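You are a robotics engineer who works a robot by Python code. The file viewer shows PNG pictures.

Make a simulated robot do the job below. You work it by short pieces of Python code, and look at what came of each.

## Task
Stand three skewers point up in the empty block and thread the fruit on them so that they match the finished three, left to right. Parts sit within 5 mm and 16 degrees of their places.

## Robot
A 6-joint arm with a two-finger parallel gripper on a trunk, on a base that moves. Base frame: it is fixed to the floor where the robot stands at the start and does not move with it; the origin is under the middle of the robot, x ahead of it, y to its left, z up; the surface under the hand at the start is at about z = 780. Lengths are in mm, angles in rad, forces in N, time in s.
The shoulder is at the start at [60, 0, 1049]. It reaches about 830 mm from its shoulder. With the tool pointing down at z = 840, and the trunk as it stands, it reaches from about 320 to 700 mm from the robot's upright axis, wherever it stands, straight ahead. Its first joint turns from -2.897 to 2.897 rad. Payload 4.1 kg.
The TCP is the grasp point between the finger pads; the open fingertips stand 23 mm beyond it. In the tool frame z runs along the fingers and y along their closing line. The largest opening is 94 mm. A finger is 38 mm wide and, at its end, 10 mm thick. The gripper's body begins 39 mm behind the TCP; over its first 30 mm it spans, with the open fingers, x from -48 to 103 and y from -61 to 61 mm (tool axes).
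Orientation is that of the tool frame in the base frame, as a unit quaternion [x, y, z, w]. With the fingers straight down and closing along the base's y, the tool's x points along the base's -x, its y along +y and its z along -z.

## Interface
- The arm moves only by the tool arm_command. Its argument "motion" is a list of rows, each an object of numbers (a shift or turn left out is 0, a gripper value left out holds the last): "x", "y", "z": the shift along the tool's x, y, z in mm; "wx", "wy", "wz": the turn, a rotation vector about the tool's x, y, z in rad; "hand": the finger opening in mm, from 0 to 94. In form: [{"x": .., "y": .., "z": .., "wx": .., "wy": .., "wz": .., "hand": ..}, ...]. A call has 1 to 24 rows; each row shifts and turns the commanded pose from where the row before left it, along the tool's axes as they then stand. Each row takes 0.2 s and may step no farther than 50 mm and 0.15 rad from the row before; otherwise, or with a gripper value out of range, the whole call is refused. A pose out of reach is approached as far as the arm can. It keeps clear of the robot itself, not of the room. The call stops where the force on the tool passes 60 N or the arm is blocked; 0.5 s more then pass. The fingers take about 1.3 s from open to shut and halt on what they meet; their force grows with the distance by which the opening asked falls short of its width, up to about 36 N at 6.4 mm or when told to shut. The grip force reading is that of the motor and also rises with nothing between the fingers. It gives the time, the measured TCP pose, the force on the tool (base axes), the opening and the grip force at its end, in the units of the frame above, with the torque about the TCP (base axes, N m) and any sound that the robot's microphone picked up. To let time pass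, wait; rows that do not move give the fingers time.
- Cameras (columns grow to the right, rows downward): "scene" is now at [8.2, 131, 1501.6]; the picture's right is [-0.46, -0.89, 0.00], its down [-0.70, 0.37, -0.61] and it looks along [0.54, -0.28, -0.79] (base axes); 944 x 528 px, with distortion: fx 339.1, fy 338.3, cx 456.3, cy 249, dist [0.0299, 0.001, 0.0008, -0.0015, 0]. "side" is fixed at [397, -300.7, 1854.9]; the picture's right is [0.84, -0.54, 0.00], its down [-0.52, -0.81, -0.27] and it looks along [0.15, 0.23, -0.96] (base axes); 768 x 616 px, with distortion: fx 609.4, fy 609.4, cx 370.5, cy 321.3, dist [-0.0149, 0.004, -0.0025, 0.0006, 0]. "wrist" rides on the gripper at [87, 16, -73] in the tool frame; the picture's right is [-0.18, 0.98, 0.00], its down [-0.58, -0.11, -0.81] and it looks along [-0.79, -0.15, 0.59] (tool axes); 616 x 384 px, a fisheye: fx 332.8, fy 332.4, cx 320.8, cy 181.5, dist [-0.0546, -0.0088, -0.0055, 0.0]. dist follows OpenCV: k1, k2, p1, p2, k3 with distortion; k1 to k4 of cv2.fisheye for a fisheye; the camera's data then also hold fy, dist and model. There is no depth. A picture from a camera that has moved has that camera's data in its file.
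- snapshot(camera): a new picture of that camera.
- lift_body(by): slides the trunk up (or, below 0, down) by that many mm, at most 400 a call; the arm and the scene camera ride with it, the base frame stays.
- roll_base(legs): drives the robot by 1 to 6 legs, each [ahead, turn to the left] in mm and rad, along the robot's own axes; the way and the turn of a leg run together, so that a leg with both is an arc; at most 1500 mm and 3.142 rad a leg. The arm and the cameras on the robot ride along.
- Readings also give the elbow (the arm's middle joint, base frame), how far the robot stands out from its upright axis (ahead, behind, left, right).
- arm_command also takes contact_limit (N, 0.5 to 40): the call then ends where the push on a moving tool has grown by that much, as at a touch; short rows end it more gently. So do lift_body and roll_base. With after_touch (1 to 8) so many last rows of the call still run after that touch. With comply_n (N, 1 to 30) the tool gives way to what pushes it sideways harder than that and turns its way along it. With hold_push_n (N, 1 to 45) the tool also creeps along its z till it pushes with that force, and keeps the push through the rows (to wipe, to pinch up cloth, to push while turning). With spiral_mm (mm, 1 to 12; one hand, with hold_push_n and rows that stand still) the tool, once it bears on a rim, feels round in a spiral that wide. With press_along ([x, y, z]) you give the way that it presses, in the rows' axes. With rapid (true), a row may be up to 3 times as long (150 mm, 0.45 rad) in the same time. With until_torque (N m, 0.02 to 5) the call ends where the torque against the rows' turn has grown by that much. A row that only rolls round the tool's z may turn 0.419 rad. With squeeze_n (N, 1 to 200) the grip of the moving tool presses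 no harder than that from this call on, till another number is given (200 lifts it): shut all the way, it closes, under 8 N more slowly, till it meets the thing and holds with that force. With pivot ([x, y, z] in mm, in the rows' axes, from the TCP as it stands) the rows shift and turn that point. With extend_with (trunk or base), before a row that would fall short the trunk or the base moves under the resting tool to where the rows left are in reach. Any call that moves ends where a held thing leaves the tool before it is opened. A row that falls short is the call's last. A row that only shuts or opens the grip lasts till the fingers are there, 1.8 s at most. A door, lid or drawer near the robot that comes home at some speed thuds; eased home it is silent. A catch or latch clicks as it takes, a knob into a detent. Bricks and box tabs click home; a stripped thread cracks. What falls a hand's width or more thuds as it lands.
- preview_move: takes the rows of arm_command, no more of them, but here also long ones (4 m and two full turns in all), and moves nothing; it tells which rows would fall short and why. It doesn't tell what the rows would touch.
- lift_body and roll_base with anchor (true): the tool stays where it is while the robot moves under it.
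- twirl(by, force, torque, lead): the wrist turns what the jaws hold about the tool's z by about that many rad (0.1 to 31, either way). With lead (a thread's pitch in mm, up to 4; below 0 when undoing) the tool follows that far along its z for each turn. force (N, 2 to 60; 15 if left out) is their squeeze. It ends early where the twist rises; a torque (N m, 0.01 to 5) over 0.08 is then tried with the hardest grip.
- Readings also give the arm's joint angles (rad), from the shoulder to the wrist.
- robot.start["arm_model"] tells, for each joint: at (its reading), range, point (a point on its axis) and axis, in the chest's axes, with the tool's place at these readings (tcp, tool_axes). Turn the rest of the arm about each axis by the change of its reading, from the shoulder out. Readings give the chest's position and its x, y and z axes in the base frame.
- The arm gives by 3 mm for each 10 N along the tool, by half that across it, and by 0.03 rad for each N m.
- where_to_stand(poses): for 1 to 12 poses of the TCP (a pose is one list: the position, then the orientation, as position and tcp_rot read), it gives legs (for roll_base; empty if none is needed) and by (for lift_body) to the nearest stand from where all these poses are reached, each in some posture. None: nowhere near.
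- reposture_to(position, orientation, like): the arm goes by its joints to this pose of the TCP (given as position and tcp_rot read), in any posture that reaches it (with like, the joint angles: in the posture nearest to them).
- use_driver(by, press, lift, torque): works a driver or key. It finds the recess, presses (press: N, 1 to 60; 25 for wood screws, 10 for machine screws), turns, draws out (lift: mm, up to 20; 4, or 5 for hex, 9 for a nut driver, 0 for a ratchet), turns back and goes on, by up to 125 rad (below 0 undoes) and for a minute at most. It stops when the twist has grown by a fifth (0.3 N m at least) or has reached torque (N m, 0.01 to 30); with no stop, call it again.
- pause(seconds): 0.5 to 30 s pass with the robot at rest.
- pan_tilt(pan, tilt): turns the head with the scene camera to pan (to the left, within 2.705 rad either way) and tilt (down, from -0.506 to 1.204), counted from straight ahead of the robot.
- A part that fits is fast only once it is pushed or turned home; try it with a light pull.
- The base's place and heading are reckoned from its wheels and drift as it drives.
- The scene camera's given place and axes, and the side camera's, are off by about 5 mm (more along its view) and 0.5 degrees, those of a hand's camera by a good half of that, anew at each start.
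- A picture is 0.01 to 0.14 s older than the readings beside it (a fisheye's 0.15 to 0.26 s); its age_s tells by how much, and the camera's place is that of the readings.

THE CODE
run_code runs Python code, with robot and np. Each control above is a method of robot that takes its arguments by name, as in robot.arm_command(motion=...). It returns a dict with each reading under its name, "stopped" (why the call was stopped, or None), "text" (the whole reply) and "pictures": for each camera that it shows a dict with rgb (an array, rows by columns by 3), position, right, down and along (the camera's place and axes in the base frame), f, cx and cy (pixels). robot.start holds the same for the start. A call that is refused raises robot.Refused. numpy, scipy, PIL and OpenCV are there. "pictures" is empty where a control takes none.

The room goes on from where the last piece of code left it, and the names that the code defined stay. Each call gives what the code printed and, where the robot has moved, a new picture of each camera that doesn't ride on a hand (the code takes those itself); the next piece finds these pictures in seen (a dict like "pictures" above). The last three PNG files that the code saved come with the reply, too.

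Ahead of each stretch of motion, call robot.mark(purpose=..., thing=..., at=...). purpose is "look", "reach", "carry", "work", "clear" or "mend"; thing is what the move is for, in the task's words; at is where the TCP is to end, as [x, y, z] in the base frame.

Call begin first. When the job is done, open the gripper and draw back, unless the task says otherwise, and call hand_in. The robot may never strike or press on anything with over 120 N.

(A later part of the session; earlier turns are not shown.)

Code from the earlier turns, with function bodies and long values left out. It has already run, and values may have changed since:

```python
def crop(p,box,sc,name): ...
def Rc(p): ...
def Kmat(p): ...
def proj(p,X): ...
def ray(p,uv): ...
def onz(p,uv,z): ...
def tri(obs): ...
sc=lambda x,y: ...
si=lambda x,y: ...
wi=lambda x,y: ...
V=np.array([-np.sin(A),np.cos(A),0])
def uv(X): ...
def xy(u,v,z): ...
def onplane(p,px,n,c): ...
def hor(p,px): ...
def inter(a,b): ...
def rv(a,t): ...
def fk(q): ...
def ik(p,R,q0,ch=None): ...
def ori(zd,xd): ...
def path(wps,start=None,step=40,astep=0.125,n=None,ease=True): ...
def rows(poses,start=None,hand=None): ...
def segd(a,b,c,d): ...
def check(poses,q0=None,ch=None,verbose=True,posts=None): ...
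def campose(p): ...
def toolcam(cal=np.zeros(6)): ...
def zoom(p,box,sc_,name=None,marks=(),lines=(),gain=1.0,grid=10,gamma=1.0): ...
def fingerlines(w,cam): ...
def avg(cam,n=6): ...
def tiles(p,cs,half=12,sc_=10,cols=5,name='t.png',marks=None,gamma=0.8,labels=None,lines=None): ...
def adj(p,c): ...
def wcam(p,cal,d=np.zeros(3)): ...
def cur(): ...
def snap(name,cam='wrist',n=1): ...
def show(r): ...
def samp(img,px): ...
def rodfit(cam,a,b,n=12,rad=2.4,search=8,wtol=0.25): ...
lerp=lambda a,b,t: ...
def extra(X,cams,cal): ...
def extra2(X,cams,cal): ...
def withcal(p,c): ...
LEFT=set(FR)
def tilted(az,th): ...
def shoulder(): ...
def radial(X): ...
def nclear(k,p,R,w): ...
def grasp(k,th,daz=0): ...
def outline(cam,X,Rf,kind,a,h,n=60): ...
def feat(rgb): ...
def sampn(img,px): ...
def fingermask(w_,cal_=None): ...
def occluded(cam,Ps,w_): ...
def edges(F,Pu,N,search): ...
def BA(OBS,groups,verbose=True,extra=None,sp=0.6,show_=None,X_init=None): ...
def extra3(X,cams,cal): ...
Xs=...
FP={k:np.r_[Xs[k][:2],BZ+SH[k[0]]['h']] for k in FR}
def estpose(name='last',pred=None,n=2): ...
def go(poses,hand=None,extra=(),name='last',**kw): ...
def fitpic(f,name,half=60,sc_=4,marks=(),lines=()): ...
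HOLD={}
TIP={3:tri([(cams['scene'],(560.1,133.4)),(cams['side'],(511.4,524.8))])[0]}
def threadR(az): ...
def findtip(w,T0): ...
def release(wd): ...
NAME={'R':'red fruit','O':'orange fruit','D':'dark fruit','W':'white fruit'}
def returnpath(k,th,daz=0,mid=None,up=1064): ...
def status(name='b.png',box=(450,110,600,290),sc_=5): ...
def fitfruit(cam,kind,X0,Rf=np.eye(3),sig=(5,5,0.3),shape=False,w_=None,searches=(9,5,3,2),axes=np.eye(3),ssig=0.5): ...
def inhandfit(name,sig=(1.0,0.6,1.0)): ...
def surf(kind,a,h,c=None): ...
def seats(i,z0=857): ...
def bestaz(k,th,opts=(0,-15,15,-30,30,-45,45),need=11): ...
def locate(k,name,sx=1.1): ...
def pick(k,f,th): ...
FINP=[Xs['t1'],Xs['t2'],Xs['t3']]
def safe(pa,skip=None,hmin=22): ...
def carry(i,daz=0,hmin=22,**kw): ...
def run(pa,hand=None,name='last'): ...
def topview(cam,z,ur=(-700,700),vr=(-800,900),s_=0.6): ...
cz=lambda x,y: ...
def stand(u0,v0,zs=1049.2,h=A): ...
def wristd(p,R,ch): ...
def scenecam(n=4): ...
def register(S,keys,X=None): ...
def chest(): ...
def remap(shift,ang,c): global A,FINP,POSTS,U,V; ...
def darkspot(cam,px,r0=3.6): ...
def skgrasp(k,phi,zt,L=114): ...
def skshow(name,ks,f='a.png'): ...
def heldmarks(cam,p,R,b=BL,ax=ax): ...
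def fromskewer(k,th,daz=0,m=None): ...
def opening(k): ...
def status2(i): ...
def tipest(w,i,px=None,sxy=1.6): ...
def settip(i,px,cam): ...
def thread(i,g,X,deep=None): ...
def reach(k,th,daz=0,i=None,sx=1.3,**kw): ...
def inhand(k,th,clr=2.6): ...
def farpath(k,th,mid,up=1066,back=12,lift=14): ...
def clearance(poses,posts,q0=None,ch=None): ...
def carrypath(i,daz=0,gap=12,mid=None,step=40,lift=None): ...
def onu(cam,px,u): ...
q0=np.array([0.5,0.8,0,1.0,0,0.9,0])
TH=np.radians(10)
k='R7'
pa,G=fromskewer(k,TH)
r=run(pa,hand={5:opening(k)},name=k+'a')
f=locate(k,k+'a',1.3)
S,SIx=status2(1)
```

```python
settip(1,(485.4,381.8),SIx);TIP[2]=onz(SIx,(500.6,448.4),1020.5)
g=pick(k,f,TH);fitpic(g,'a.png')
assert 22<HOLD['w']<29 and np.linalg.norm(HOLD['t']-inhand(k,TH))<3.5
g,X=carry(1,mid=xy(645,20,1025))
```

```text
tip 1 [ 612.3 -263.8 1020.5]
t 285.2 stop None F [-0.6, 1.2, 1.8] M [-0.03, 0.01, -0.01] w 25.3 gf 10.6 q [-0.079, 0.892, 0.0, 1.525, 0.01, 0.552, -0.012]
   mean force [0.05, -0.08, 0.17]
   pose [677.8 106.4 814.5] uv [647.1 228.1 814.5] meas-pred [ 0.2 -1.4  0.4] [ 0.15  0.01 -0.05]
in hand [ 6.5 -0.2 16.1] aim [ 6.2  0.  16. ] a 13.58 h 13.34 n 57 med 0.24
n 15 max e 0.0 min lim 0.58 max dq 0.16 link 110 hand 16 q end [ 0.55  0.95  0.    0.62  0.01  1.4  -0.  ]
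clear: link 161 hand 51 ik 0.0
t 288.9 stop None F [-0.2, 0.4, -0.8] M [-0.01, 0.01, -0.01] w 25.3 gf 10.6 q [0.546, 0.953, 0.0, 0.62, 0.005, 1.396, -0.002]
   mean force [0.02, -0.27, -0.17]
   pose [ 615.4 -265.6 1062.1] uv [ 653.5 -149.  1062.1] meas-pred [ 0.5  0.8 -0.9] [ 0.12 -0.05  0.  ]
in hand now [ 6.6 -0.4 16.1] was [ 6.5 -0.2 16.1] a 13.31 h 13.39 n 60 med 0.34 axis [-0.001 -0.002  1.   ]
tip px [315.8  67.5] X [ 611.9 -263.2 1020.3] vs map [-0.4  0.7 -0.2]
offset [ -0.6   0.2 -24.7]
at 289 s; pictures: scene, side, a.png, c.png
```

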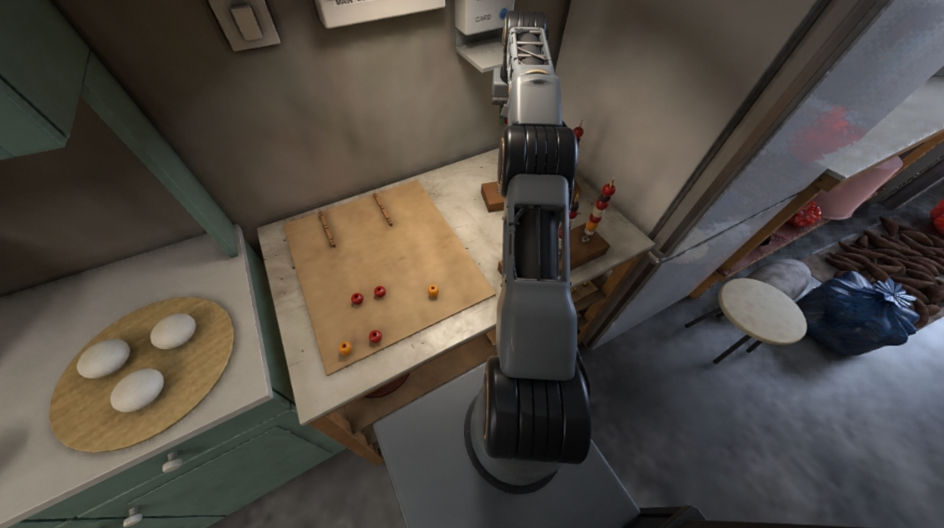

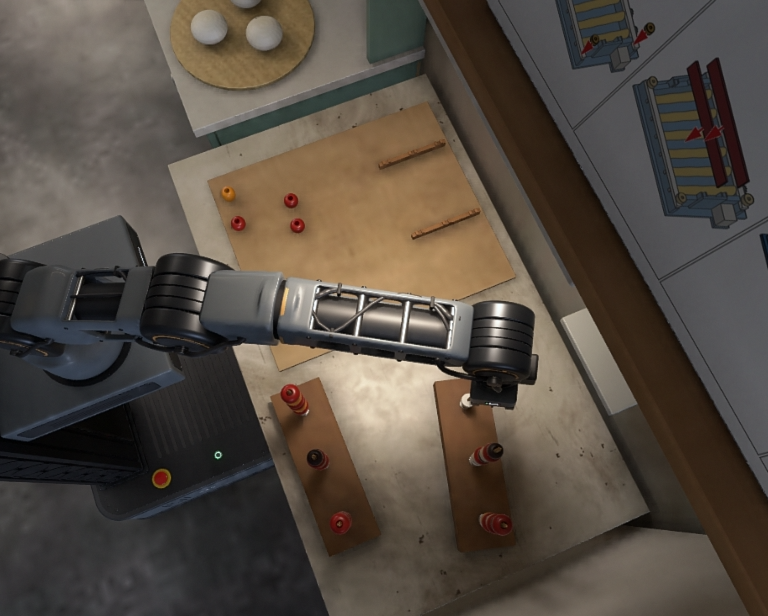

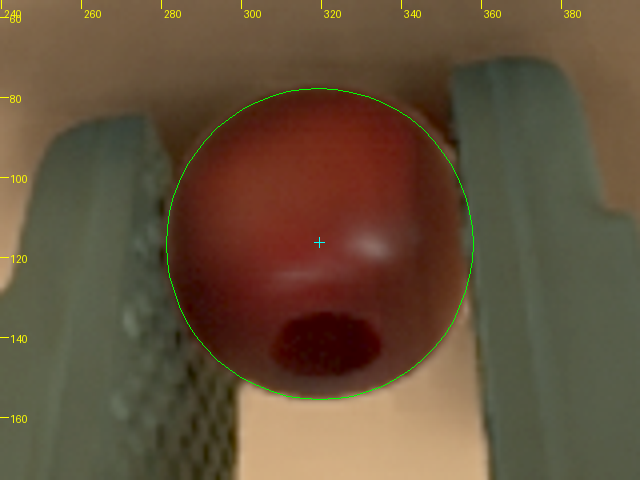

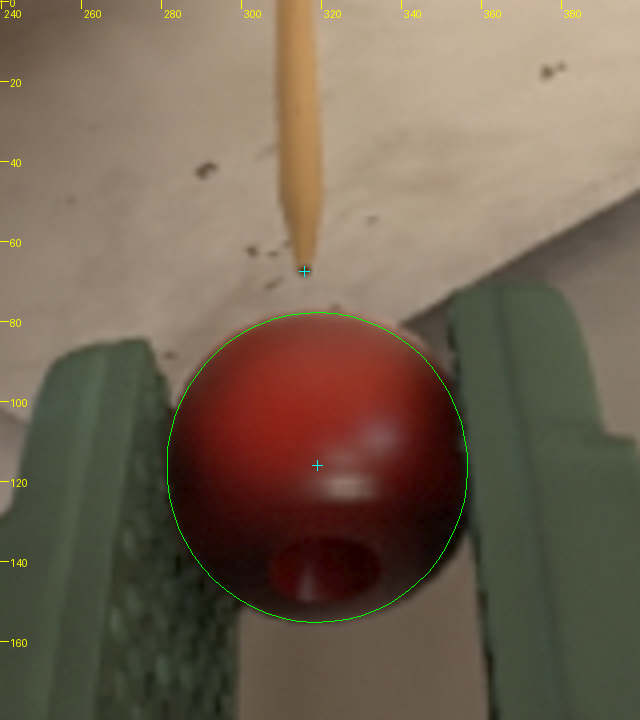

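```python
r=thread(1,g,X); assert r['stopped'] is None; r=release(38); print([l for l in r['text'].split('\n') if 'sound' in l or 'hear' in l])
k='O2';f=reach(k,TH,i=1,mid=xy(570,10,1035),up=1066);S,SIx=status2(1);fitpic(f,'a.png')
```

```text
shift [-0.6  0.2  0. ] drop 75.5 fruit ends at 970
clear: link 110 hand 28 ik 0.0
t 292.6 stop None F [-0.1, -0.9, 0.5] M [0.0, 0.03, 0.01] w 25.3 gf 10.7 q [0.548, 0.951, 0.0, 0.841, 0.005, 1.176, -0.005]
   pose [ 614.3 -265.6  987.1] uv [ 652.4 -149.2  987.1] meas-pred [-0.8 -0.1  0.8] [0.06 0.01 0.05]
t 293.3 stop None F [-0.1, 0.3, 0.6] M [-0.01, 0.04, -0.03] w 38.2 gf 0.1 q [0.548, 0.956, 0.0, 0.831, 0.005, 1.18, -0.005]
   mean force [0.03, 0.28, 0.13]
   heard thud
   pose [ 614.8 -266.5  987.8] uv [ 653.1 -150.   987.8] meas-pred [ 0.7 -1.3  1. ] [ 0.05 -0.    0.04]
['heard: thud']
n 17 max e 0.0 min lim 0.21 max dq 0.27 link 183 hand 73 q end [ 0.05  0.52  0.    2.34 -0.    0.11  0.  ]
clear: link 117 hand 34 ik 0.0
neighbours 69
t 297.1 stop None F [-0.4, -0.6, 0.1] M [0.02, 0.04, 0.01] w 38.2 gf 0.1 q [0.04, 0.41, 0.0, 2.346, -0.024, 0.209, 0.035]
   mean force [-0.07, -0.43, -0.72]
   pose [474.9  83.7 848. ] uv [451.7 168.9 848. ] meas-pred [ 2.7  1.  -1.7] [-0.21 -0.05 -0.24]
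O2 raw vs map [-0.2 -0.1  0. ] fused [-0.2 -0.1 -0. ] a 12.53 h 16.39 n 60 med 0.28
at 297 s; pictures: scene, side, b.png, c.png, a.png
```

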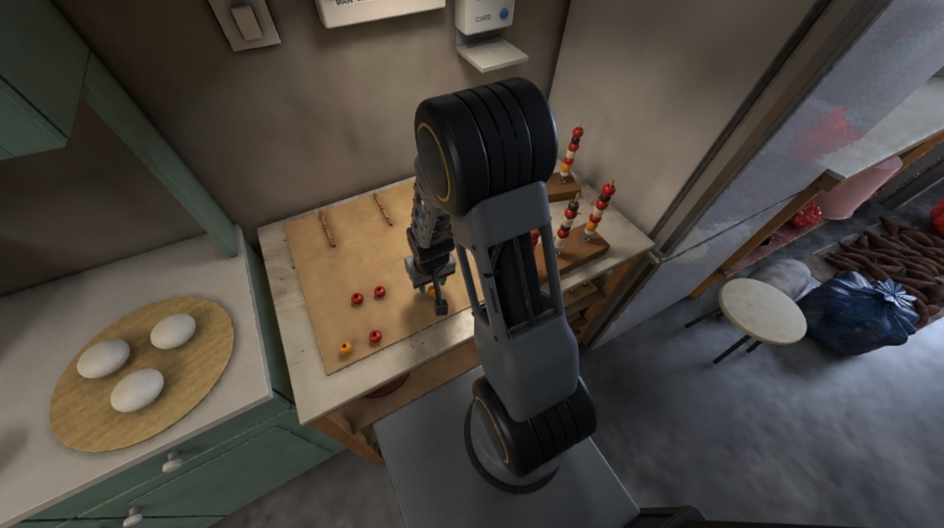

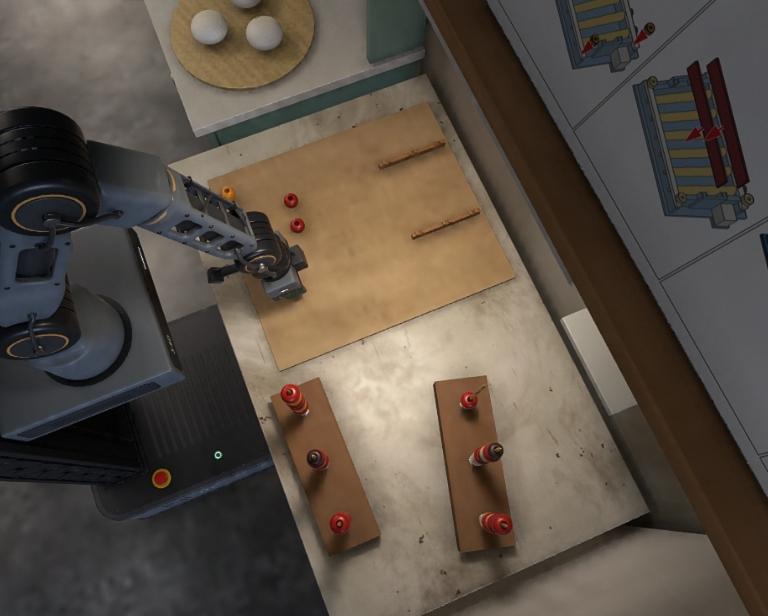

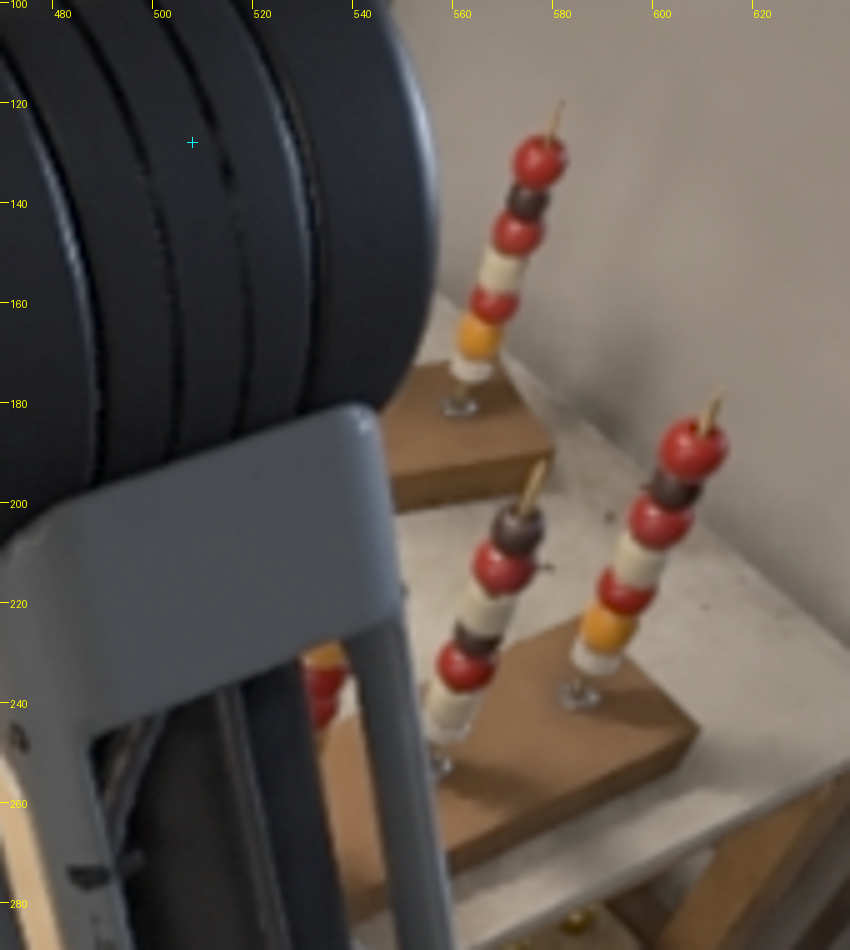

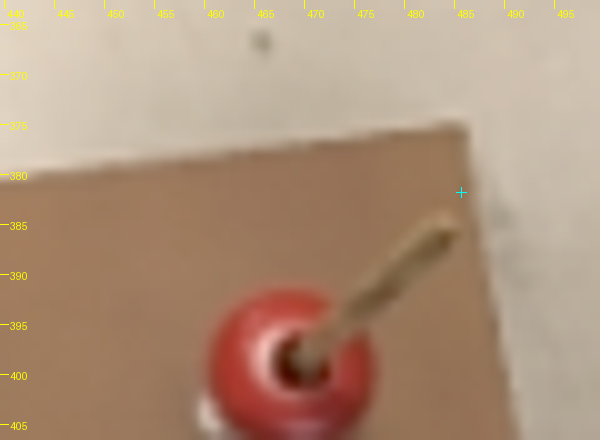

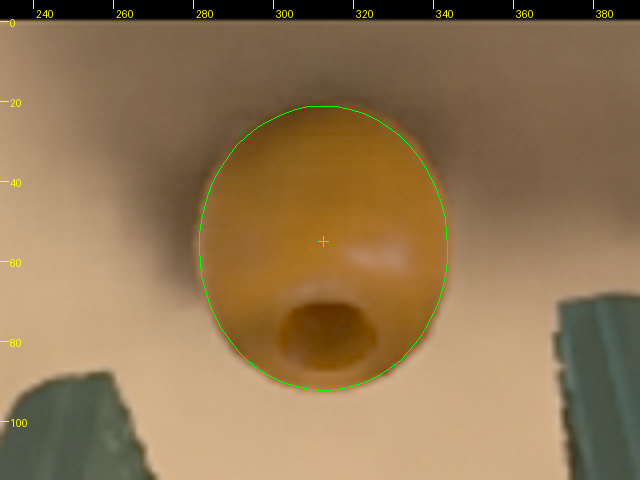

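```python
settip(1,(484.6,385.0),SIx)
g=pick(k,f,TH);fitpic(g,'a.png')
assert 21<HOLD['w']<28 and np.linalg.norm(HOLD['t']-inhand(k,TH))<3.5
g,X=carry(1,mid=xy(565,20,1025))
```

```text
tip 1 [ 608.8 -266.9 1020.5]
t 300.0 stop None F [1.3, -0.8, 0.8] M [-0.03, -0.01, 0.04] w 24.0 gf 10.4 q [0.047, 0.518, 0.0, 2.344, -0.035, 0.103, 0.038]
   mean force [0.02, 0.02, 0.01]
   pose [470.5  82.3 814.1] uv [447.6 166.7 814.1] meas-pred [-2.1 -0.4 -0.2] [-0.17 -0.06 -0.22]
in hand [ 5.4  0.3 12. ] aim [ 6.2  0.  12.4] a 12.41 h 16.35 n 55 med 0.46
n 15 max e 0.0 min lim 0.21 max dq 0.22 link 109 hand 15 q end [ 0.55  0.94  0.    0.65 -0.    1.38  0.  ]
clear: link 158 hand 46 ik 0.0
t 303.6 stop None F [0.9, -0.6, -0.6] M [0.03, 0.02, 0.04] w 24.0 gf 10.3 q [0.555, 0.929, 0.0, 0.661, 0.002, 1.372, -0.009]
   mean force [-0.08, 0.04, -0.24]
   pose [ 609.8 -269.1 1062. ] uv [ 648.6 -153.5 1062. ] meas-pred [-1.8  0.1  0.7] [ 0.02 -0.16  0.4 ]
in hand now [ 5.4  0.2 11.8] was [ 5.4  0.3 12. ] a 12.63 h 16.25 n 54 med 0.42 axis [-0.003 -0.     1.   ]
tip px [321.8  69.1] X [ 608.6 -266.3 1020.4] vs map [-0.2  0.6 -0.1]
offset [  1.1   0.6 -29. ]
at 304 s; pictures: scene, side, a.png, c.png
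```

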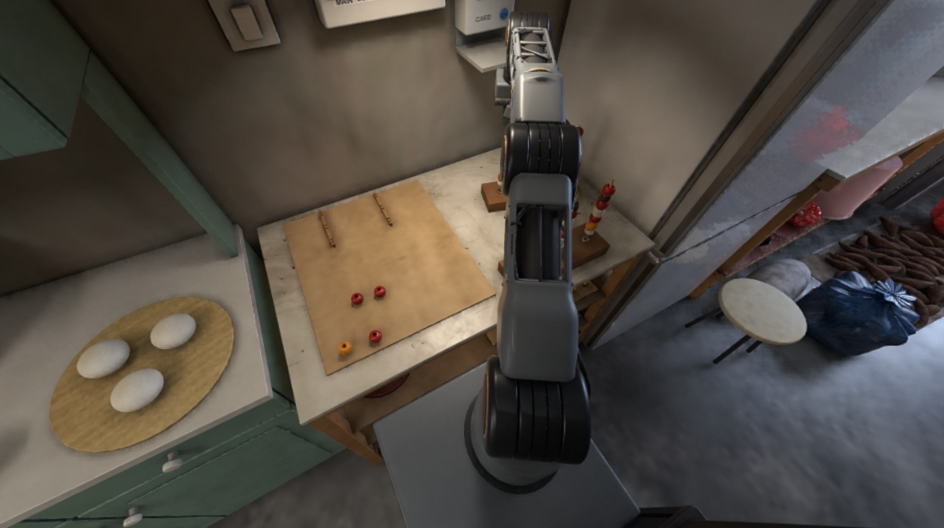

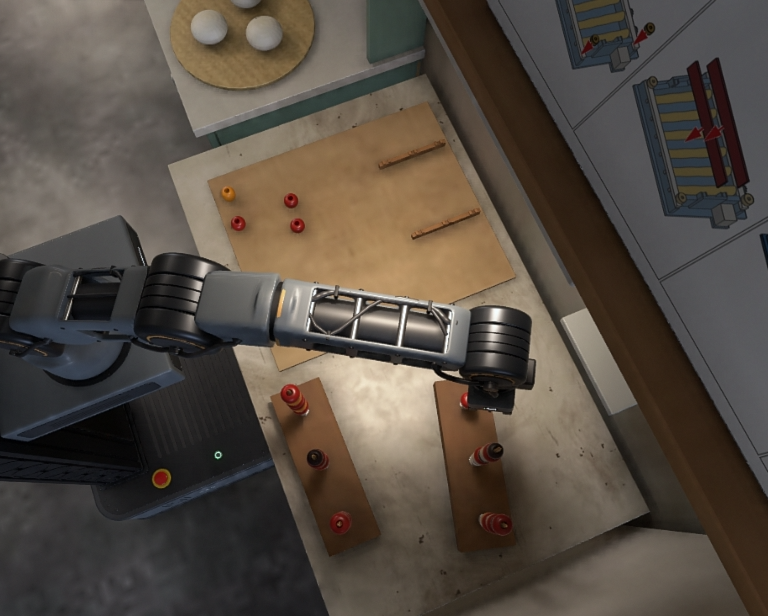

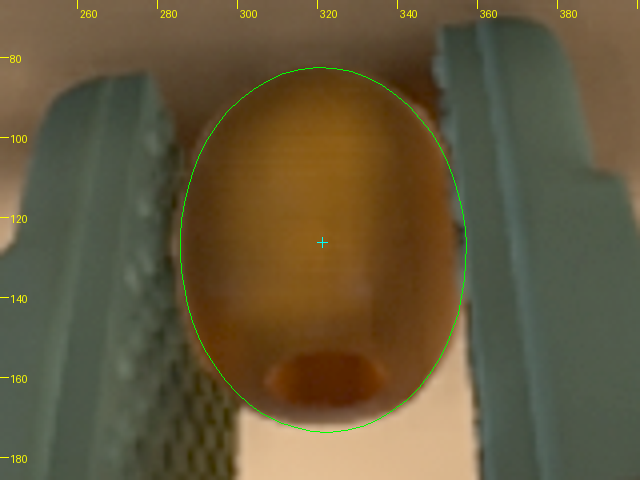

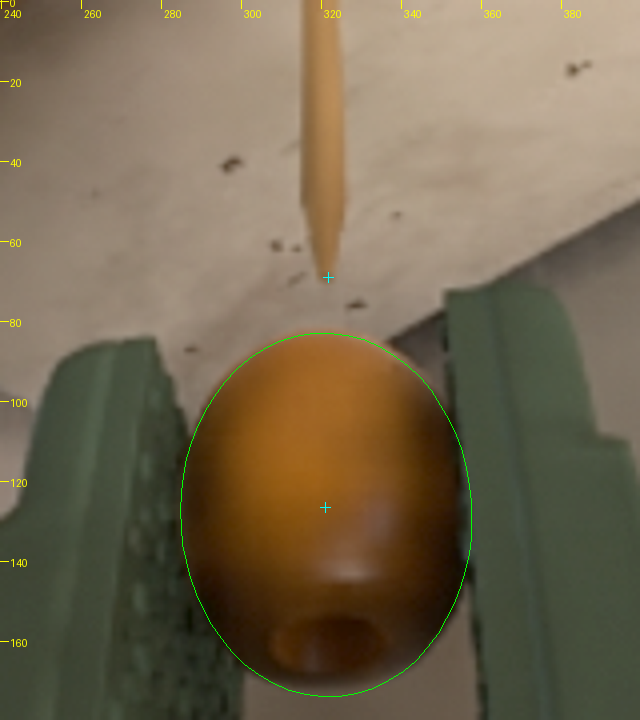

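```python
X,_=tipest(g['cam'],1,(321.0,69.6))
r=thread(1,g,X); assert r['stopped'] is None; r=release(38)
k='R2';DZ=bestaz(k,TH);f=reach(k,TH,daz=DZ,i=1,mid=xy(600,70,1025),up=1066);S,SIx=status2(1);fitpic(f,'a.png')
```

```text
tip px [321.   69.6] X [ 608.5 -266.7 1020.4] vs map [-0.3  0.2 -0.1]
shift [1.  0.2 0. ] drop 75.6 fruit ends at 974
clear: link 107 hand 23 ik 0.0
t 307.3 stop None F [0.6, 0.8, -1.2] M [0.02, -0.01, 0.02] w 24.0 gf 10.3 q [0.552, 0.948, 0.0, 0.85, 0.0, 1.164, 0.003]
   pose [ 612.1 -268.5  986.6] uv [ 650.8 -152.5  986.6] meas-pred [2.  0.6 0.4] [ 0.12 -0.16 -0.19]
t 308.3 stop None F [-0.4, 0.0, -0.6] M [-0.06, 0.0, 0.02] w 38.0 gf 0.1 q [0.552, 0.949, 0.0, 0.85, 0.0, 1.164, 0.003]
   mean force [-0.04, 0.23, 0.12]
   pose [ 612.5 -268.4  986.5] uv [ 651.1 -152.3  986.5] meas-pred [ 0.5  0.2 -0.1] [ 0.09 -0.12 -0.14]
R2 {0: np.float64(2.0), -15: np.float64(2.0), 15: np.float64(9.0), -30: np.float64(3.0), 30: np.float64(17.0), -45: np.float64(1.0), 45: np.float64(23.0)}
n 20 max e 0.0 min lim 0.56 max dq 0.23 link 200 hand 117 q end [-0.32  0.68  0.    1.99  0.28  0.34 -0.81]
clear: link 115 hand 32 ik 0.0
neighbours 17
t 312.6 stop None F [-0.1, 1.0, -0.4] M [0.02, -0.01, 0.0] w 38.0 gf 0.0 q [-0.316, 0.604, 0.0, 1.995, 0.222, 0.405, -0.752]
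   mean force [0.03, 0.18, -0.5]
   pose [566.1 235.8 842.2] uv [513.6 335.  842.2] meas-pred [-0.2 -0.2 -2. ] [-0.37 -0.02 -0.12]
R2 raw vs map [1.1 1.  0. ] fused [0.8 0.8 0.3] a 13.68 h 13.45 n 60 med 0.22
at 313 s; pictures: scene, side, b.png, c.png, a.png
```

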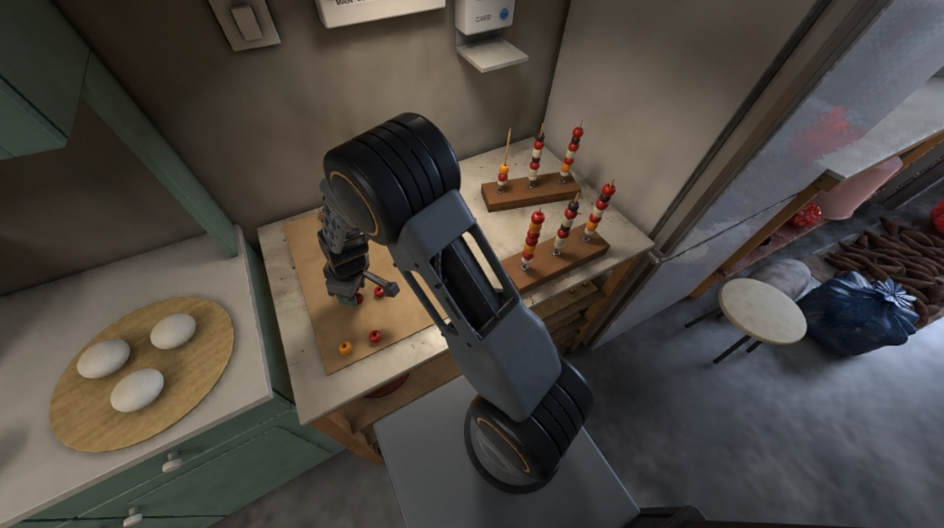

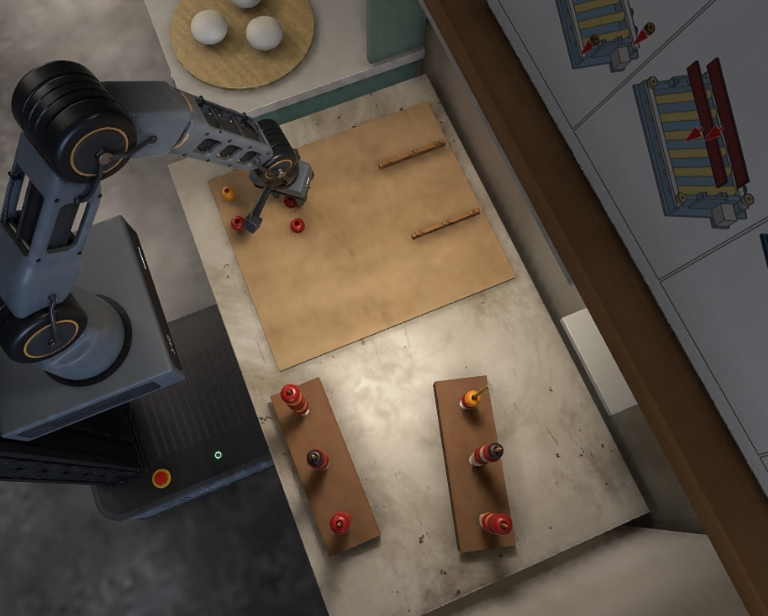

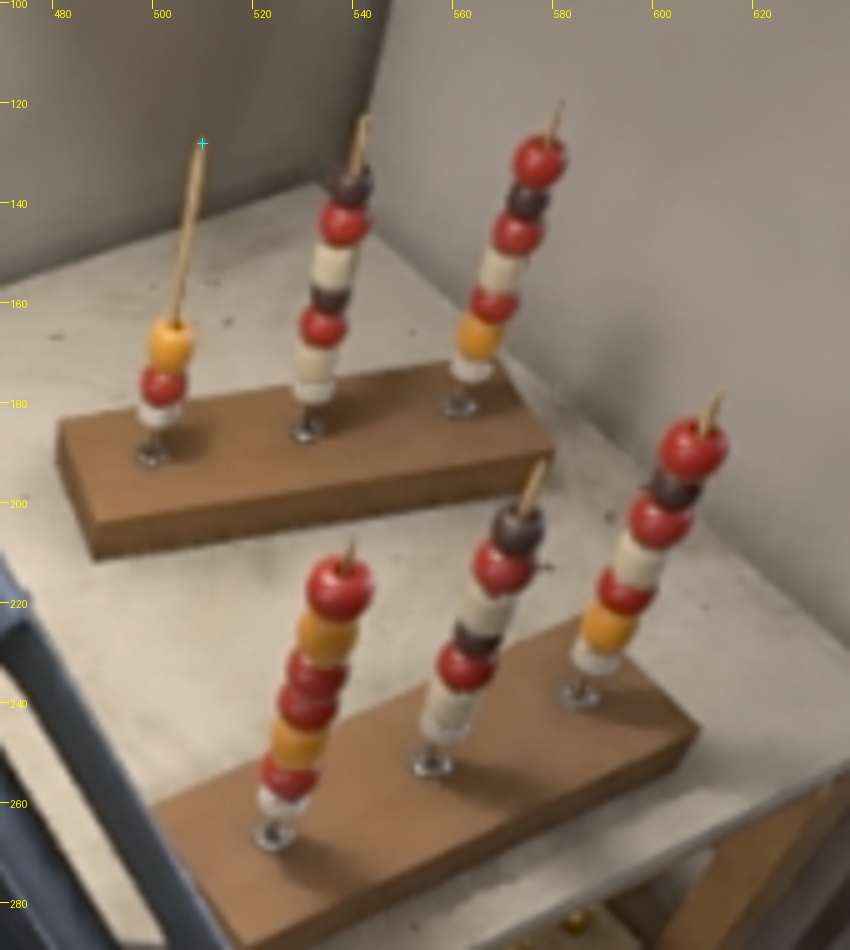

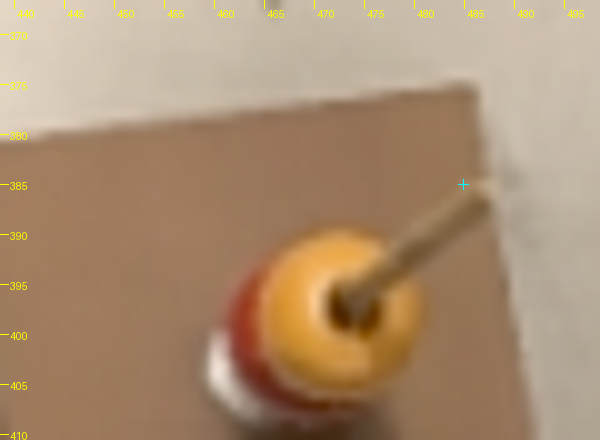

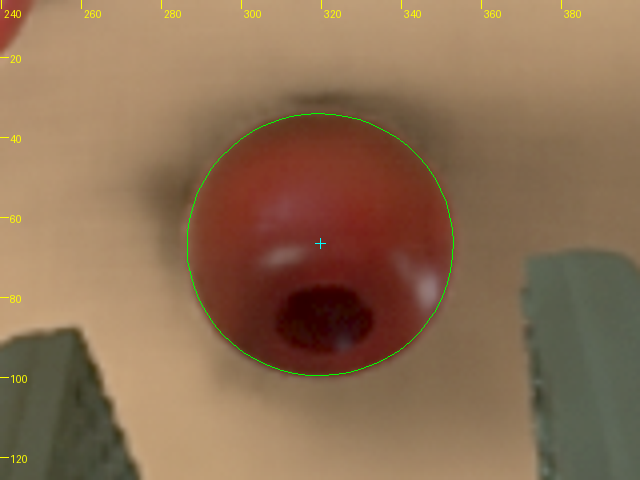

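```python
settip(1,(487.4,385.2),SIx)
g=pick(k,f,TH);fitpic(g,'a.png')
assert 22<HOLD['w']<29 and np.linalg.norm(HOLD['t']-inhand(k,TH))<3.5
g,X=carry(1,mid=xy(600,70,1020))
```

```text
tip 1 [ 611.8 -269.2 1020.5]
t 315.0 stop None F [-0.3, -0.2, 1.4] M [0.01, -0.01, 0.0] w 26.5 gf 10.6 q [-0.319, 0.672, 0.0, 1.986, 0.257, 0.346, -0.789]
   mean force [-0.07, 0.06, 0.11]
   pose [566.3 236.6 814.7] uv [513.7 335.8 814.7] meas-pred [-1.1 -0.5  0.3] [-0.21 -0.08 -0.08]
in hand [ 6.5 -0.1 16.2] aim [ 6.2  0.  16. ] a 13.40 h 13.19 n 60 med 0.30
n 18 max e 0.0 min lim 0.53 max dq 0.19 link 110 hand 17 q end [ 0.55  0.98  0.    0.56 -0.01  1.42  0.  ]
clear: link 159 hand 47 ik 0.0
t 319.1 stop None F [-0.7, -0.2, 0.8] M [0.05, 0.01, -0.01] w 26.6 gf 10.2 q [0.552, 0.995, 0.0, 0.541, -0.005, 1.438, -0.003]
   mean force [0.13, -0.03, 0.07]
   pose [ 615.3 -271.9 1062.8] uv [ 654.5 -155.3 1062.8] meas-pred [ 0.8 -0.7  0.1] [0.09 0.12 0.29]
in hand now [ 6.5 -0.  16.2] was [ 6.5 -0.1 16.2] a 13.67 h 13.14 n 60 med 0.35 axis [ 0.002 -0.002  1.   ]
tip px [317.2  66.6] X [ 611.7 -269.5 1020.5] vs map [-0.1 -0.3  0. ]
offset [ -0.7   0.1 -25.2]
at 319 s; pictures: scene, side, a.png, c.png
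```

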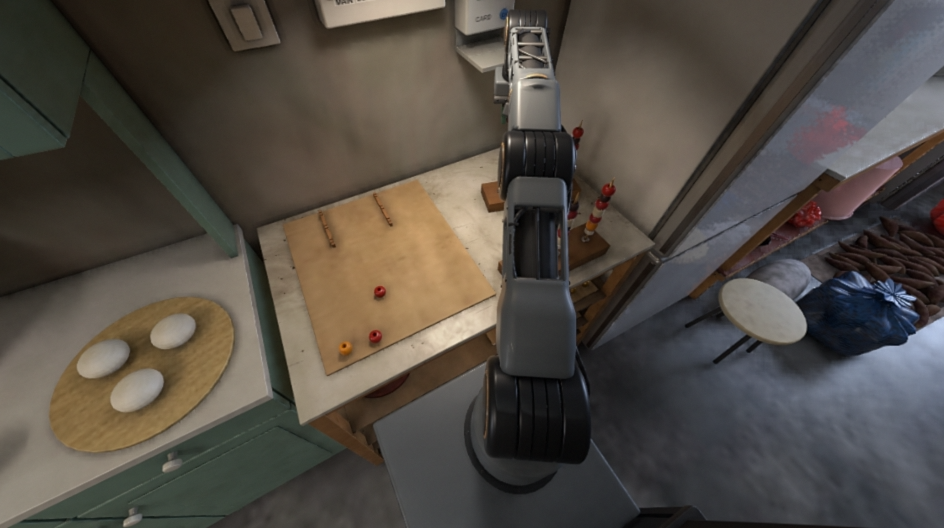

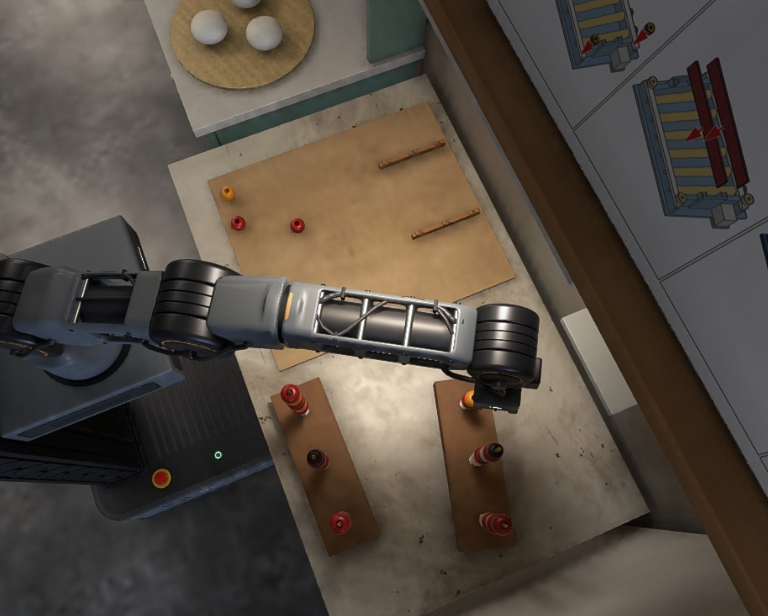

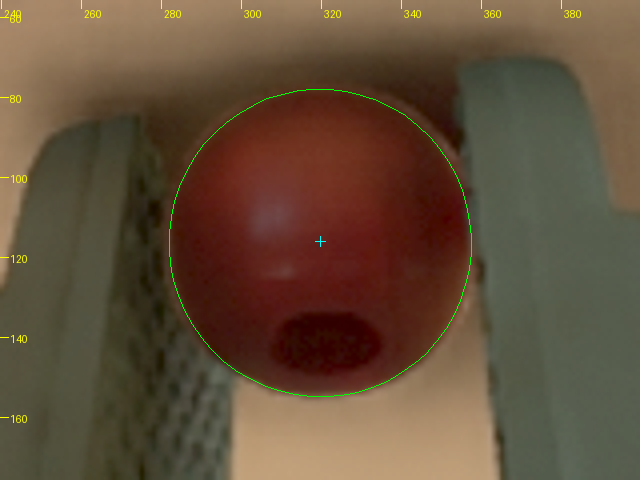

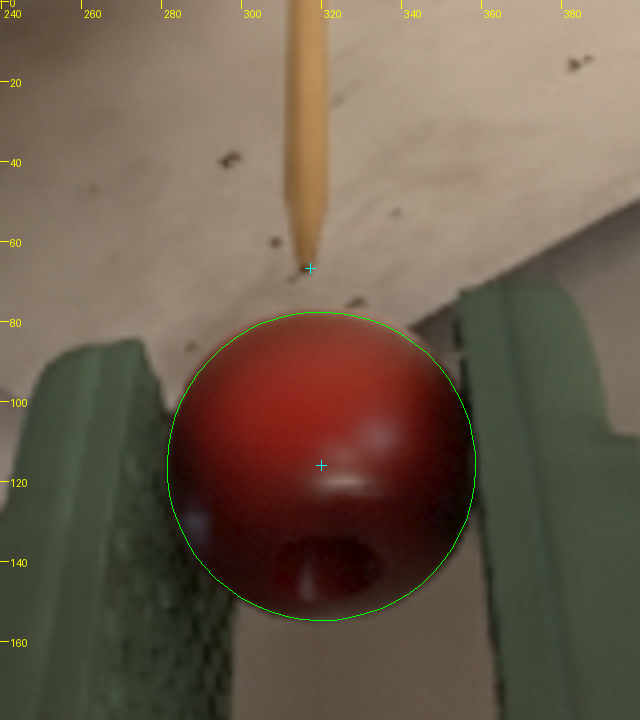

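```python
X,_=tipest(g['cam'],1,(316.5,66.8))
r=thread(1,g,X); assert r['stopped'] is None; r=release(39)
k='R3';DZ=bestaz(k,TH);f=reach(k,TH,daz=DZ,i=1,mid=xy(595,50,1028),up=1066);S,SIx=status2(1);fitpic(f,'a.png')
```

```text
tip px [316.5  66.8] X [ 611.6 -269.7 1020.5] vs map [-0.3 -0.5  0. ]
shift [-0.9 -0.1  0. ] drop 76.0 fruit ends at 970
clear: link 106 hand 23 ik 0.0
t 322.7 stop None F [0.3, 0.3, -1.2] M [0.01, 0.0, -0.04] w 26.6 gf 10.2 q [0.552, 0.979, 0.0, 0.796, -0.005, 1.197, -0.003]
   pose [ 613.9 -271.8  985.8] uv [ 653.1 -155.4  985.8] meas-pred [-0.7  0.4 -1.4] [0.11 0.08 0.26]
t 323.5 stop None F [1.0, -0.1, -1.7] M [-0.02, 0.0, 0.01] w 39.5 gf 0.1 q [0.552, 0.979, 0.0, 0.794, -0.007, 1.197, 0.005]
   mean force [-0.08, 0.05, 0.1]
   pose [ 613.8 -271.8  985.7] uv [ 653.1 -155.4  985.7] meas-pred [-0.1 -0.  -0.1] [ 0.01  0.09 -0.38]
R3 {0: np.float64(56.0), -15: np.float64(45.0), 15: np.float64(50.0), -30: np.float64(43.0), 30: np.float64(51.0), -45: np.float64(44.0), 45: np.float64(58.0)}
n 19 max e 0.0 min lim 0.46 max dq 0.26 link 193 hand 108 q end [-0.23  0.63  0.    2.09  0.    0.25  0.  ]
clear: link 113 hand 30 ik 0.0
neighbours 56
t 327.7 stop None F [-0.6, -0.1, 0.0] M [-0.01, -0.02, -0.02] w 39.5 gf 0.1 q [-0.23, 0.546, 0.0, 2.1, -0.009, 0.323, 0.005]
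   mean force [0.54, 0.15, -0.41]
   pose [550.3 181.9 843.3] uv [508.  279.2 843.3] meas-pred [-0.  -1.5 -0.5] [-0.16  0.08 -0.02]
R3 raw vs map [0.5 0.6 0. ] fused [0.4 0.6 0.1] a 13.50 h 13.44 n 60 med 0.23
at 328 s; pictures: scene, side, b.png, c.png, a.png
```

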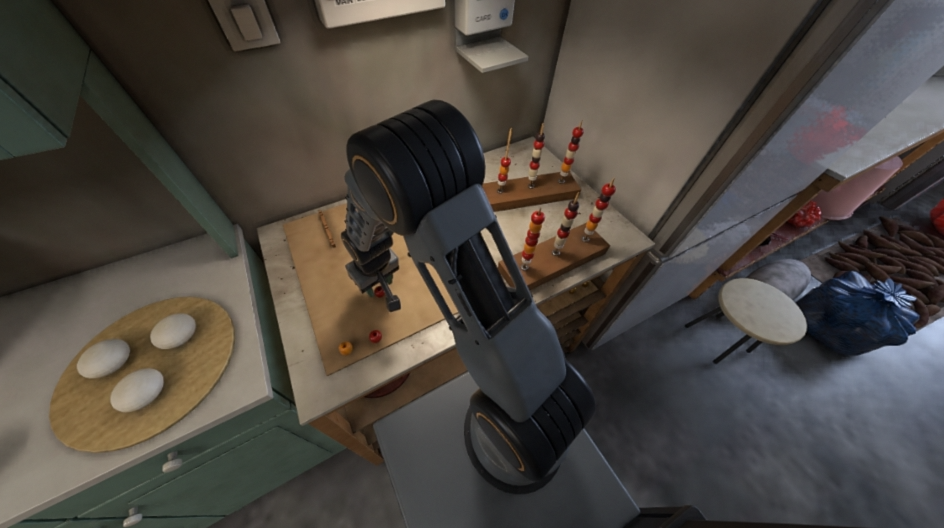

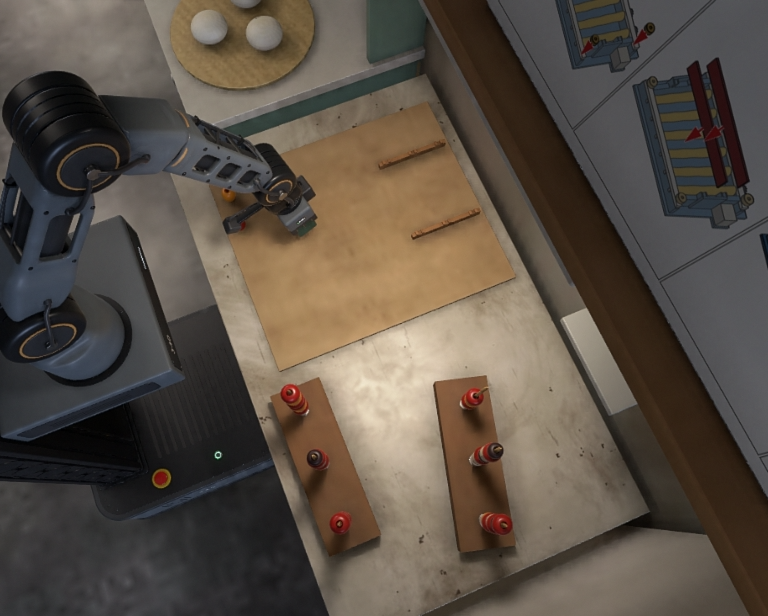

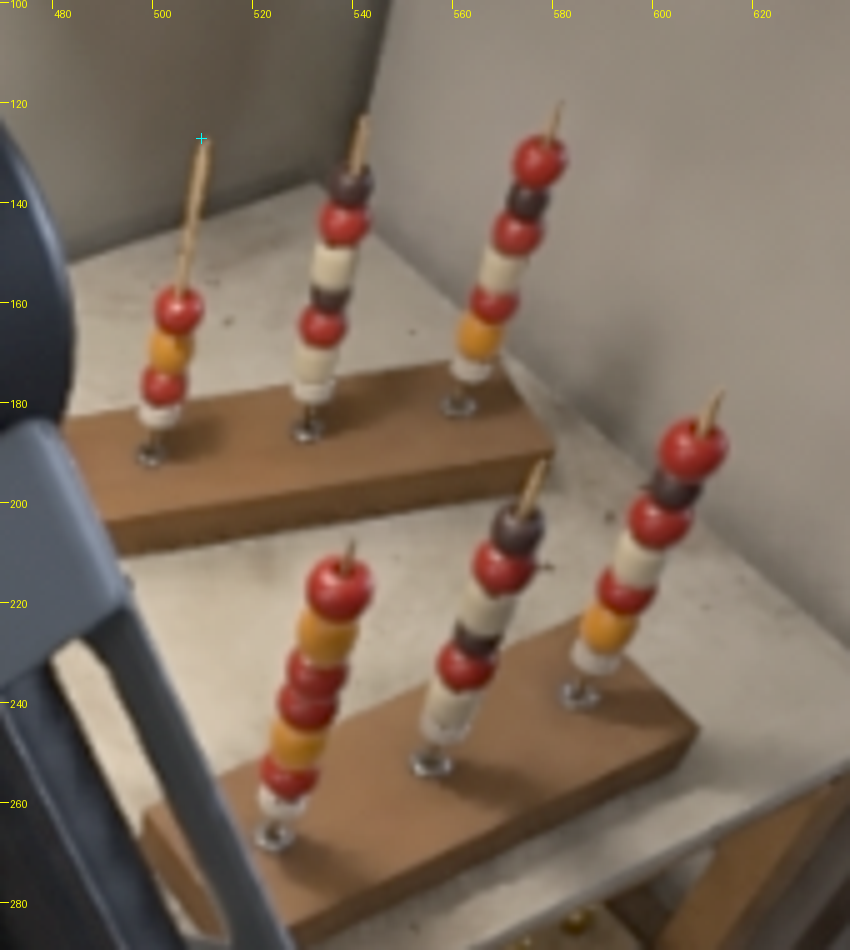

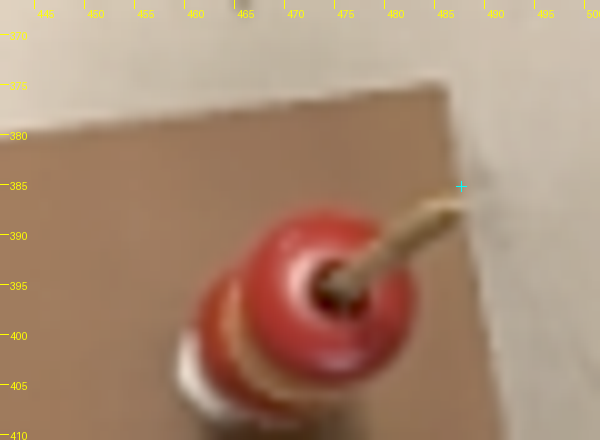

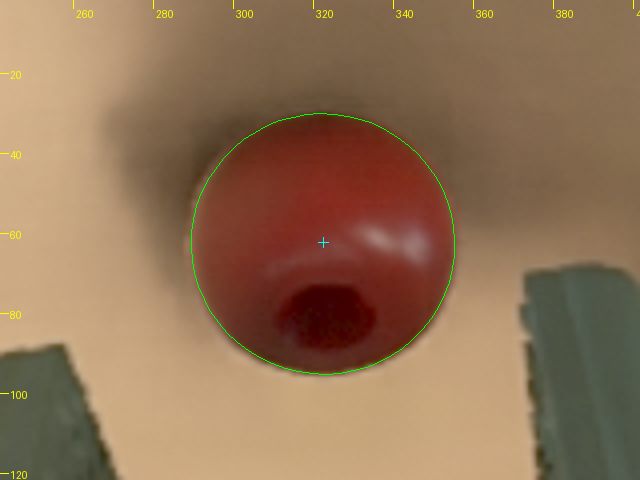

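```python
settip(1,(487.6,386.8),SIx)
for i in (1,2,3): print(i,(uv(TIP[i])-uv(Xs['h%d'%i])).round(1))
g=pick(k,f,TH);fitpic(g,'a.png')
assert 22<HOLD['w']<29 and np.linalg.norm(HOLD['t']-inhand(k,TH))<3.5
g,X=carry(1,mid=xy(595,50,1022))
```

```text
tip 1 [ 610.8 -271.2 1020.5]
1 [ -1.3  -6.8 204. ]
2 [  4.1   3.1 204. ]
3 [ -3.2   0.6 203.9]
t 330.1 stop None F [0.8, -0.1, 0.0] M [0.0, -0.02, -0.02] w 27.1 gf 9.1 q [-0.236, 0.628, 0.0, 2.084, -0.016, 0.255, 0.016]
   mean force [-0.13, 0.04, 0.14]
   pose [550.7 183.6 814.4] uv [508.1 280.9 814.4] meas-pred [ 0.  -0.1  0.2] [-0.11 -0.02 -0.14]
in hand [ 6.1 -0.1 16. ] aim [ 6.2  0.  16. ] a 13.49 h 13.27 n 60 med 0.27
n 17 max e 0.0 min lim 0.47 max dq 0.20 link 110 hand 16 q end [ 0.56  0.98  0.    0.57 -0.    1.42  0.  ]
clear: link 157 hand 45 ik 0.0
t 334.0 stop None F [0.2, 0.0, 0.2] M [0.01, 0.01, 0.02] w 27.1 gf 9.5 q [0.559, 0.99, 0.0, 0.548, -0.003, 1.431, -0.002]
   mean force [0.59, -0.37, 0.28]
   pose [ 612.3 -274.7 1062.8] uv [ 652.1 -158.5 1062.8] meas-pred [-1.4 -2.1  0.4] [0.05 0.17 0.  ]
in hand now [ 6.1 -0.1 15.9] was [ 6.1 -0.1 16. ] a 13.60 h 13.18 n 60 med 0.32 axis [ 0.003 -0.001  1.   ]
tip px [322.   64.1] X [ 609.8 -270.2 1020.2] vs map [-0.9  1.  -0.3]
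offset [  0.1   2.4 -25.8]
at 334 s; pictures: scene, side, a.png, c.png
```

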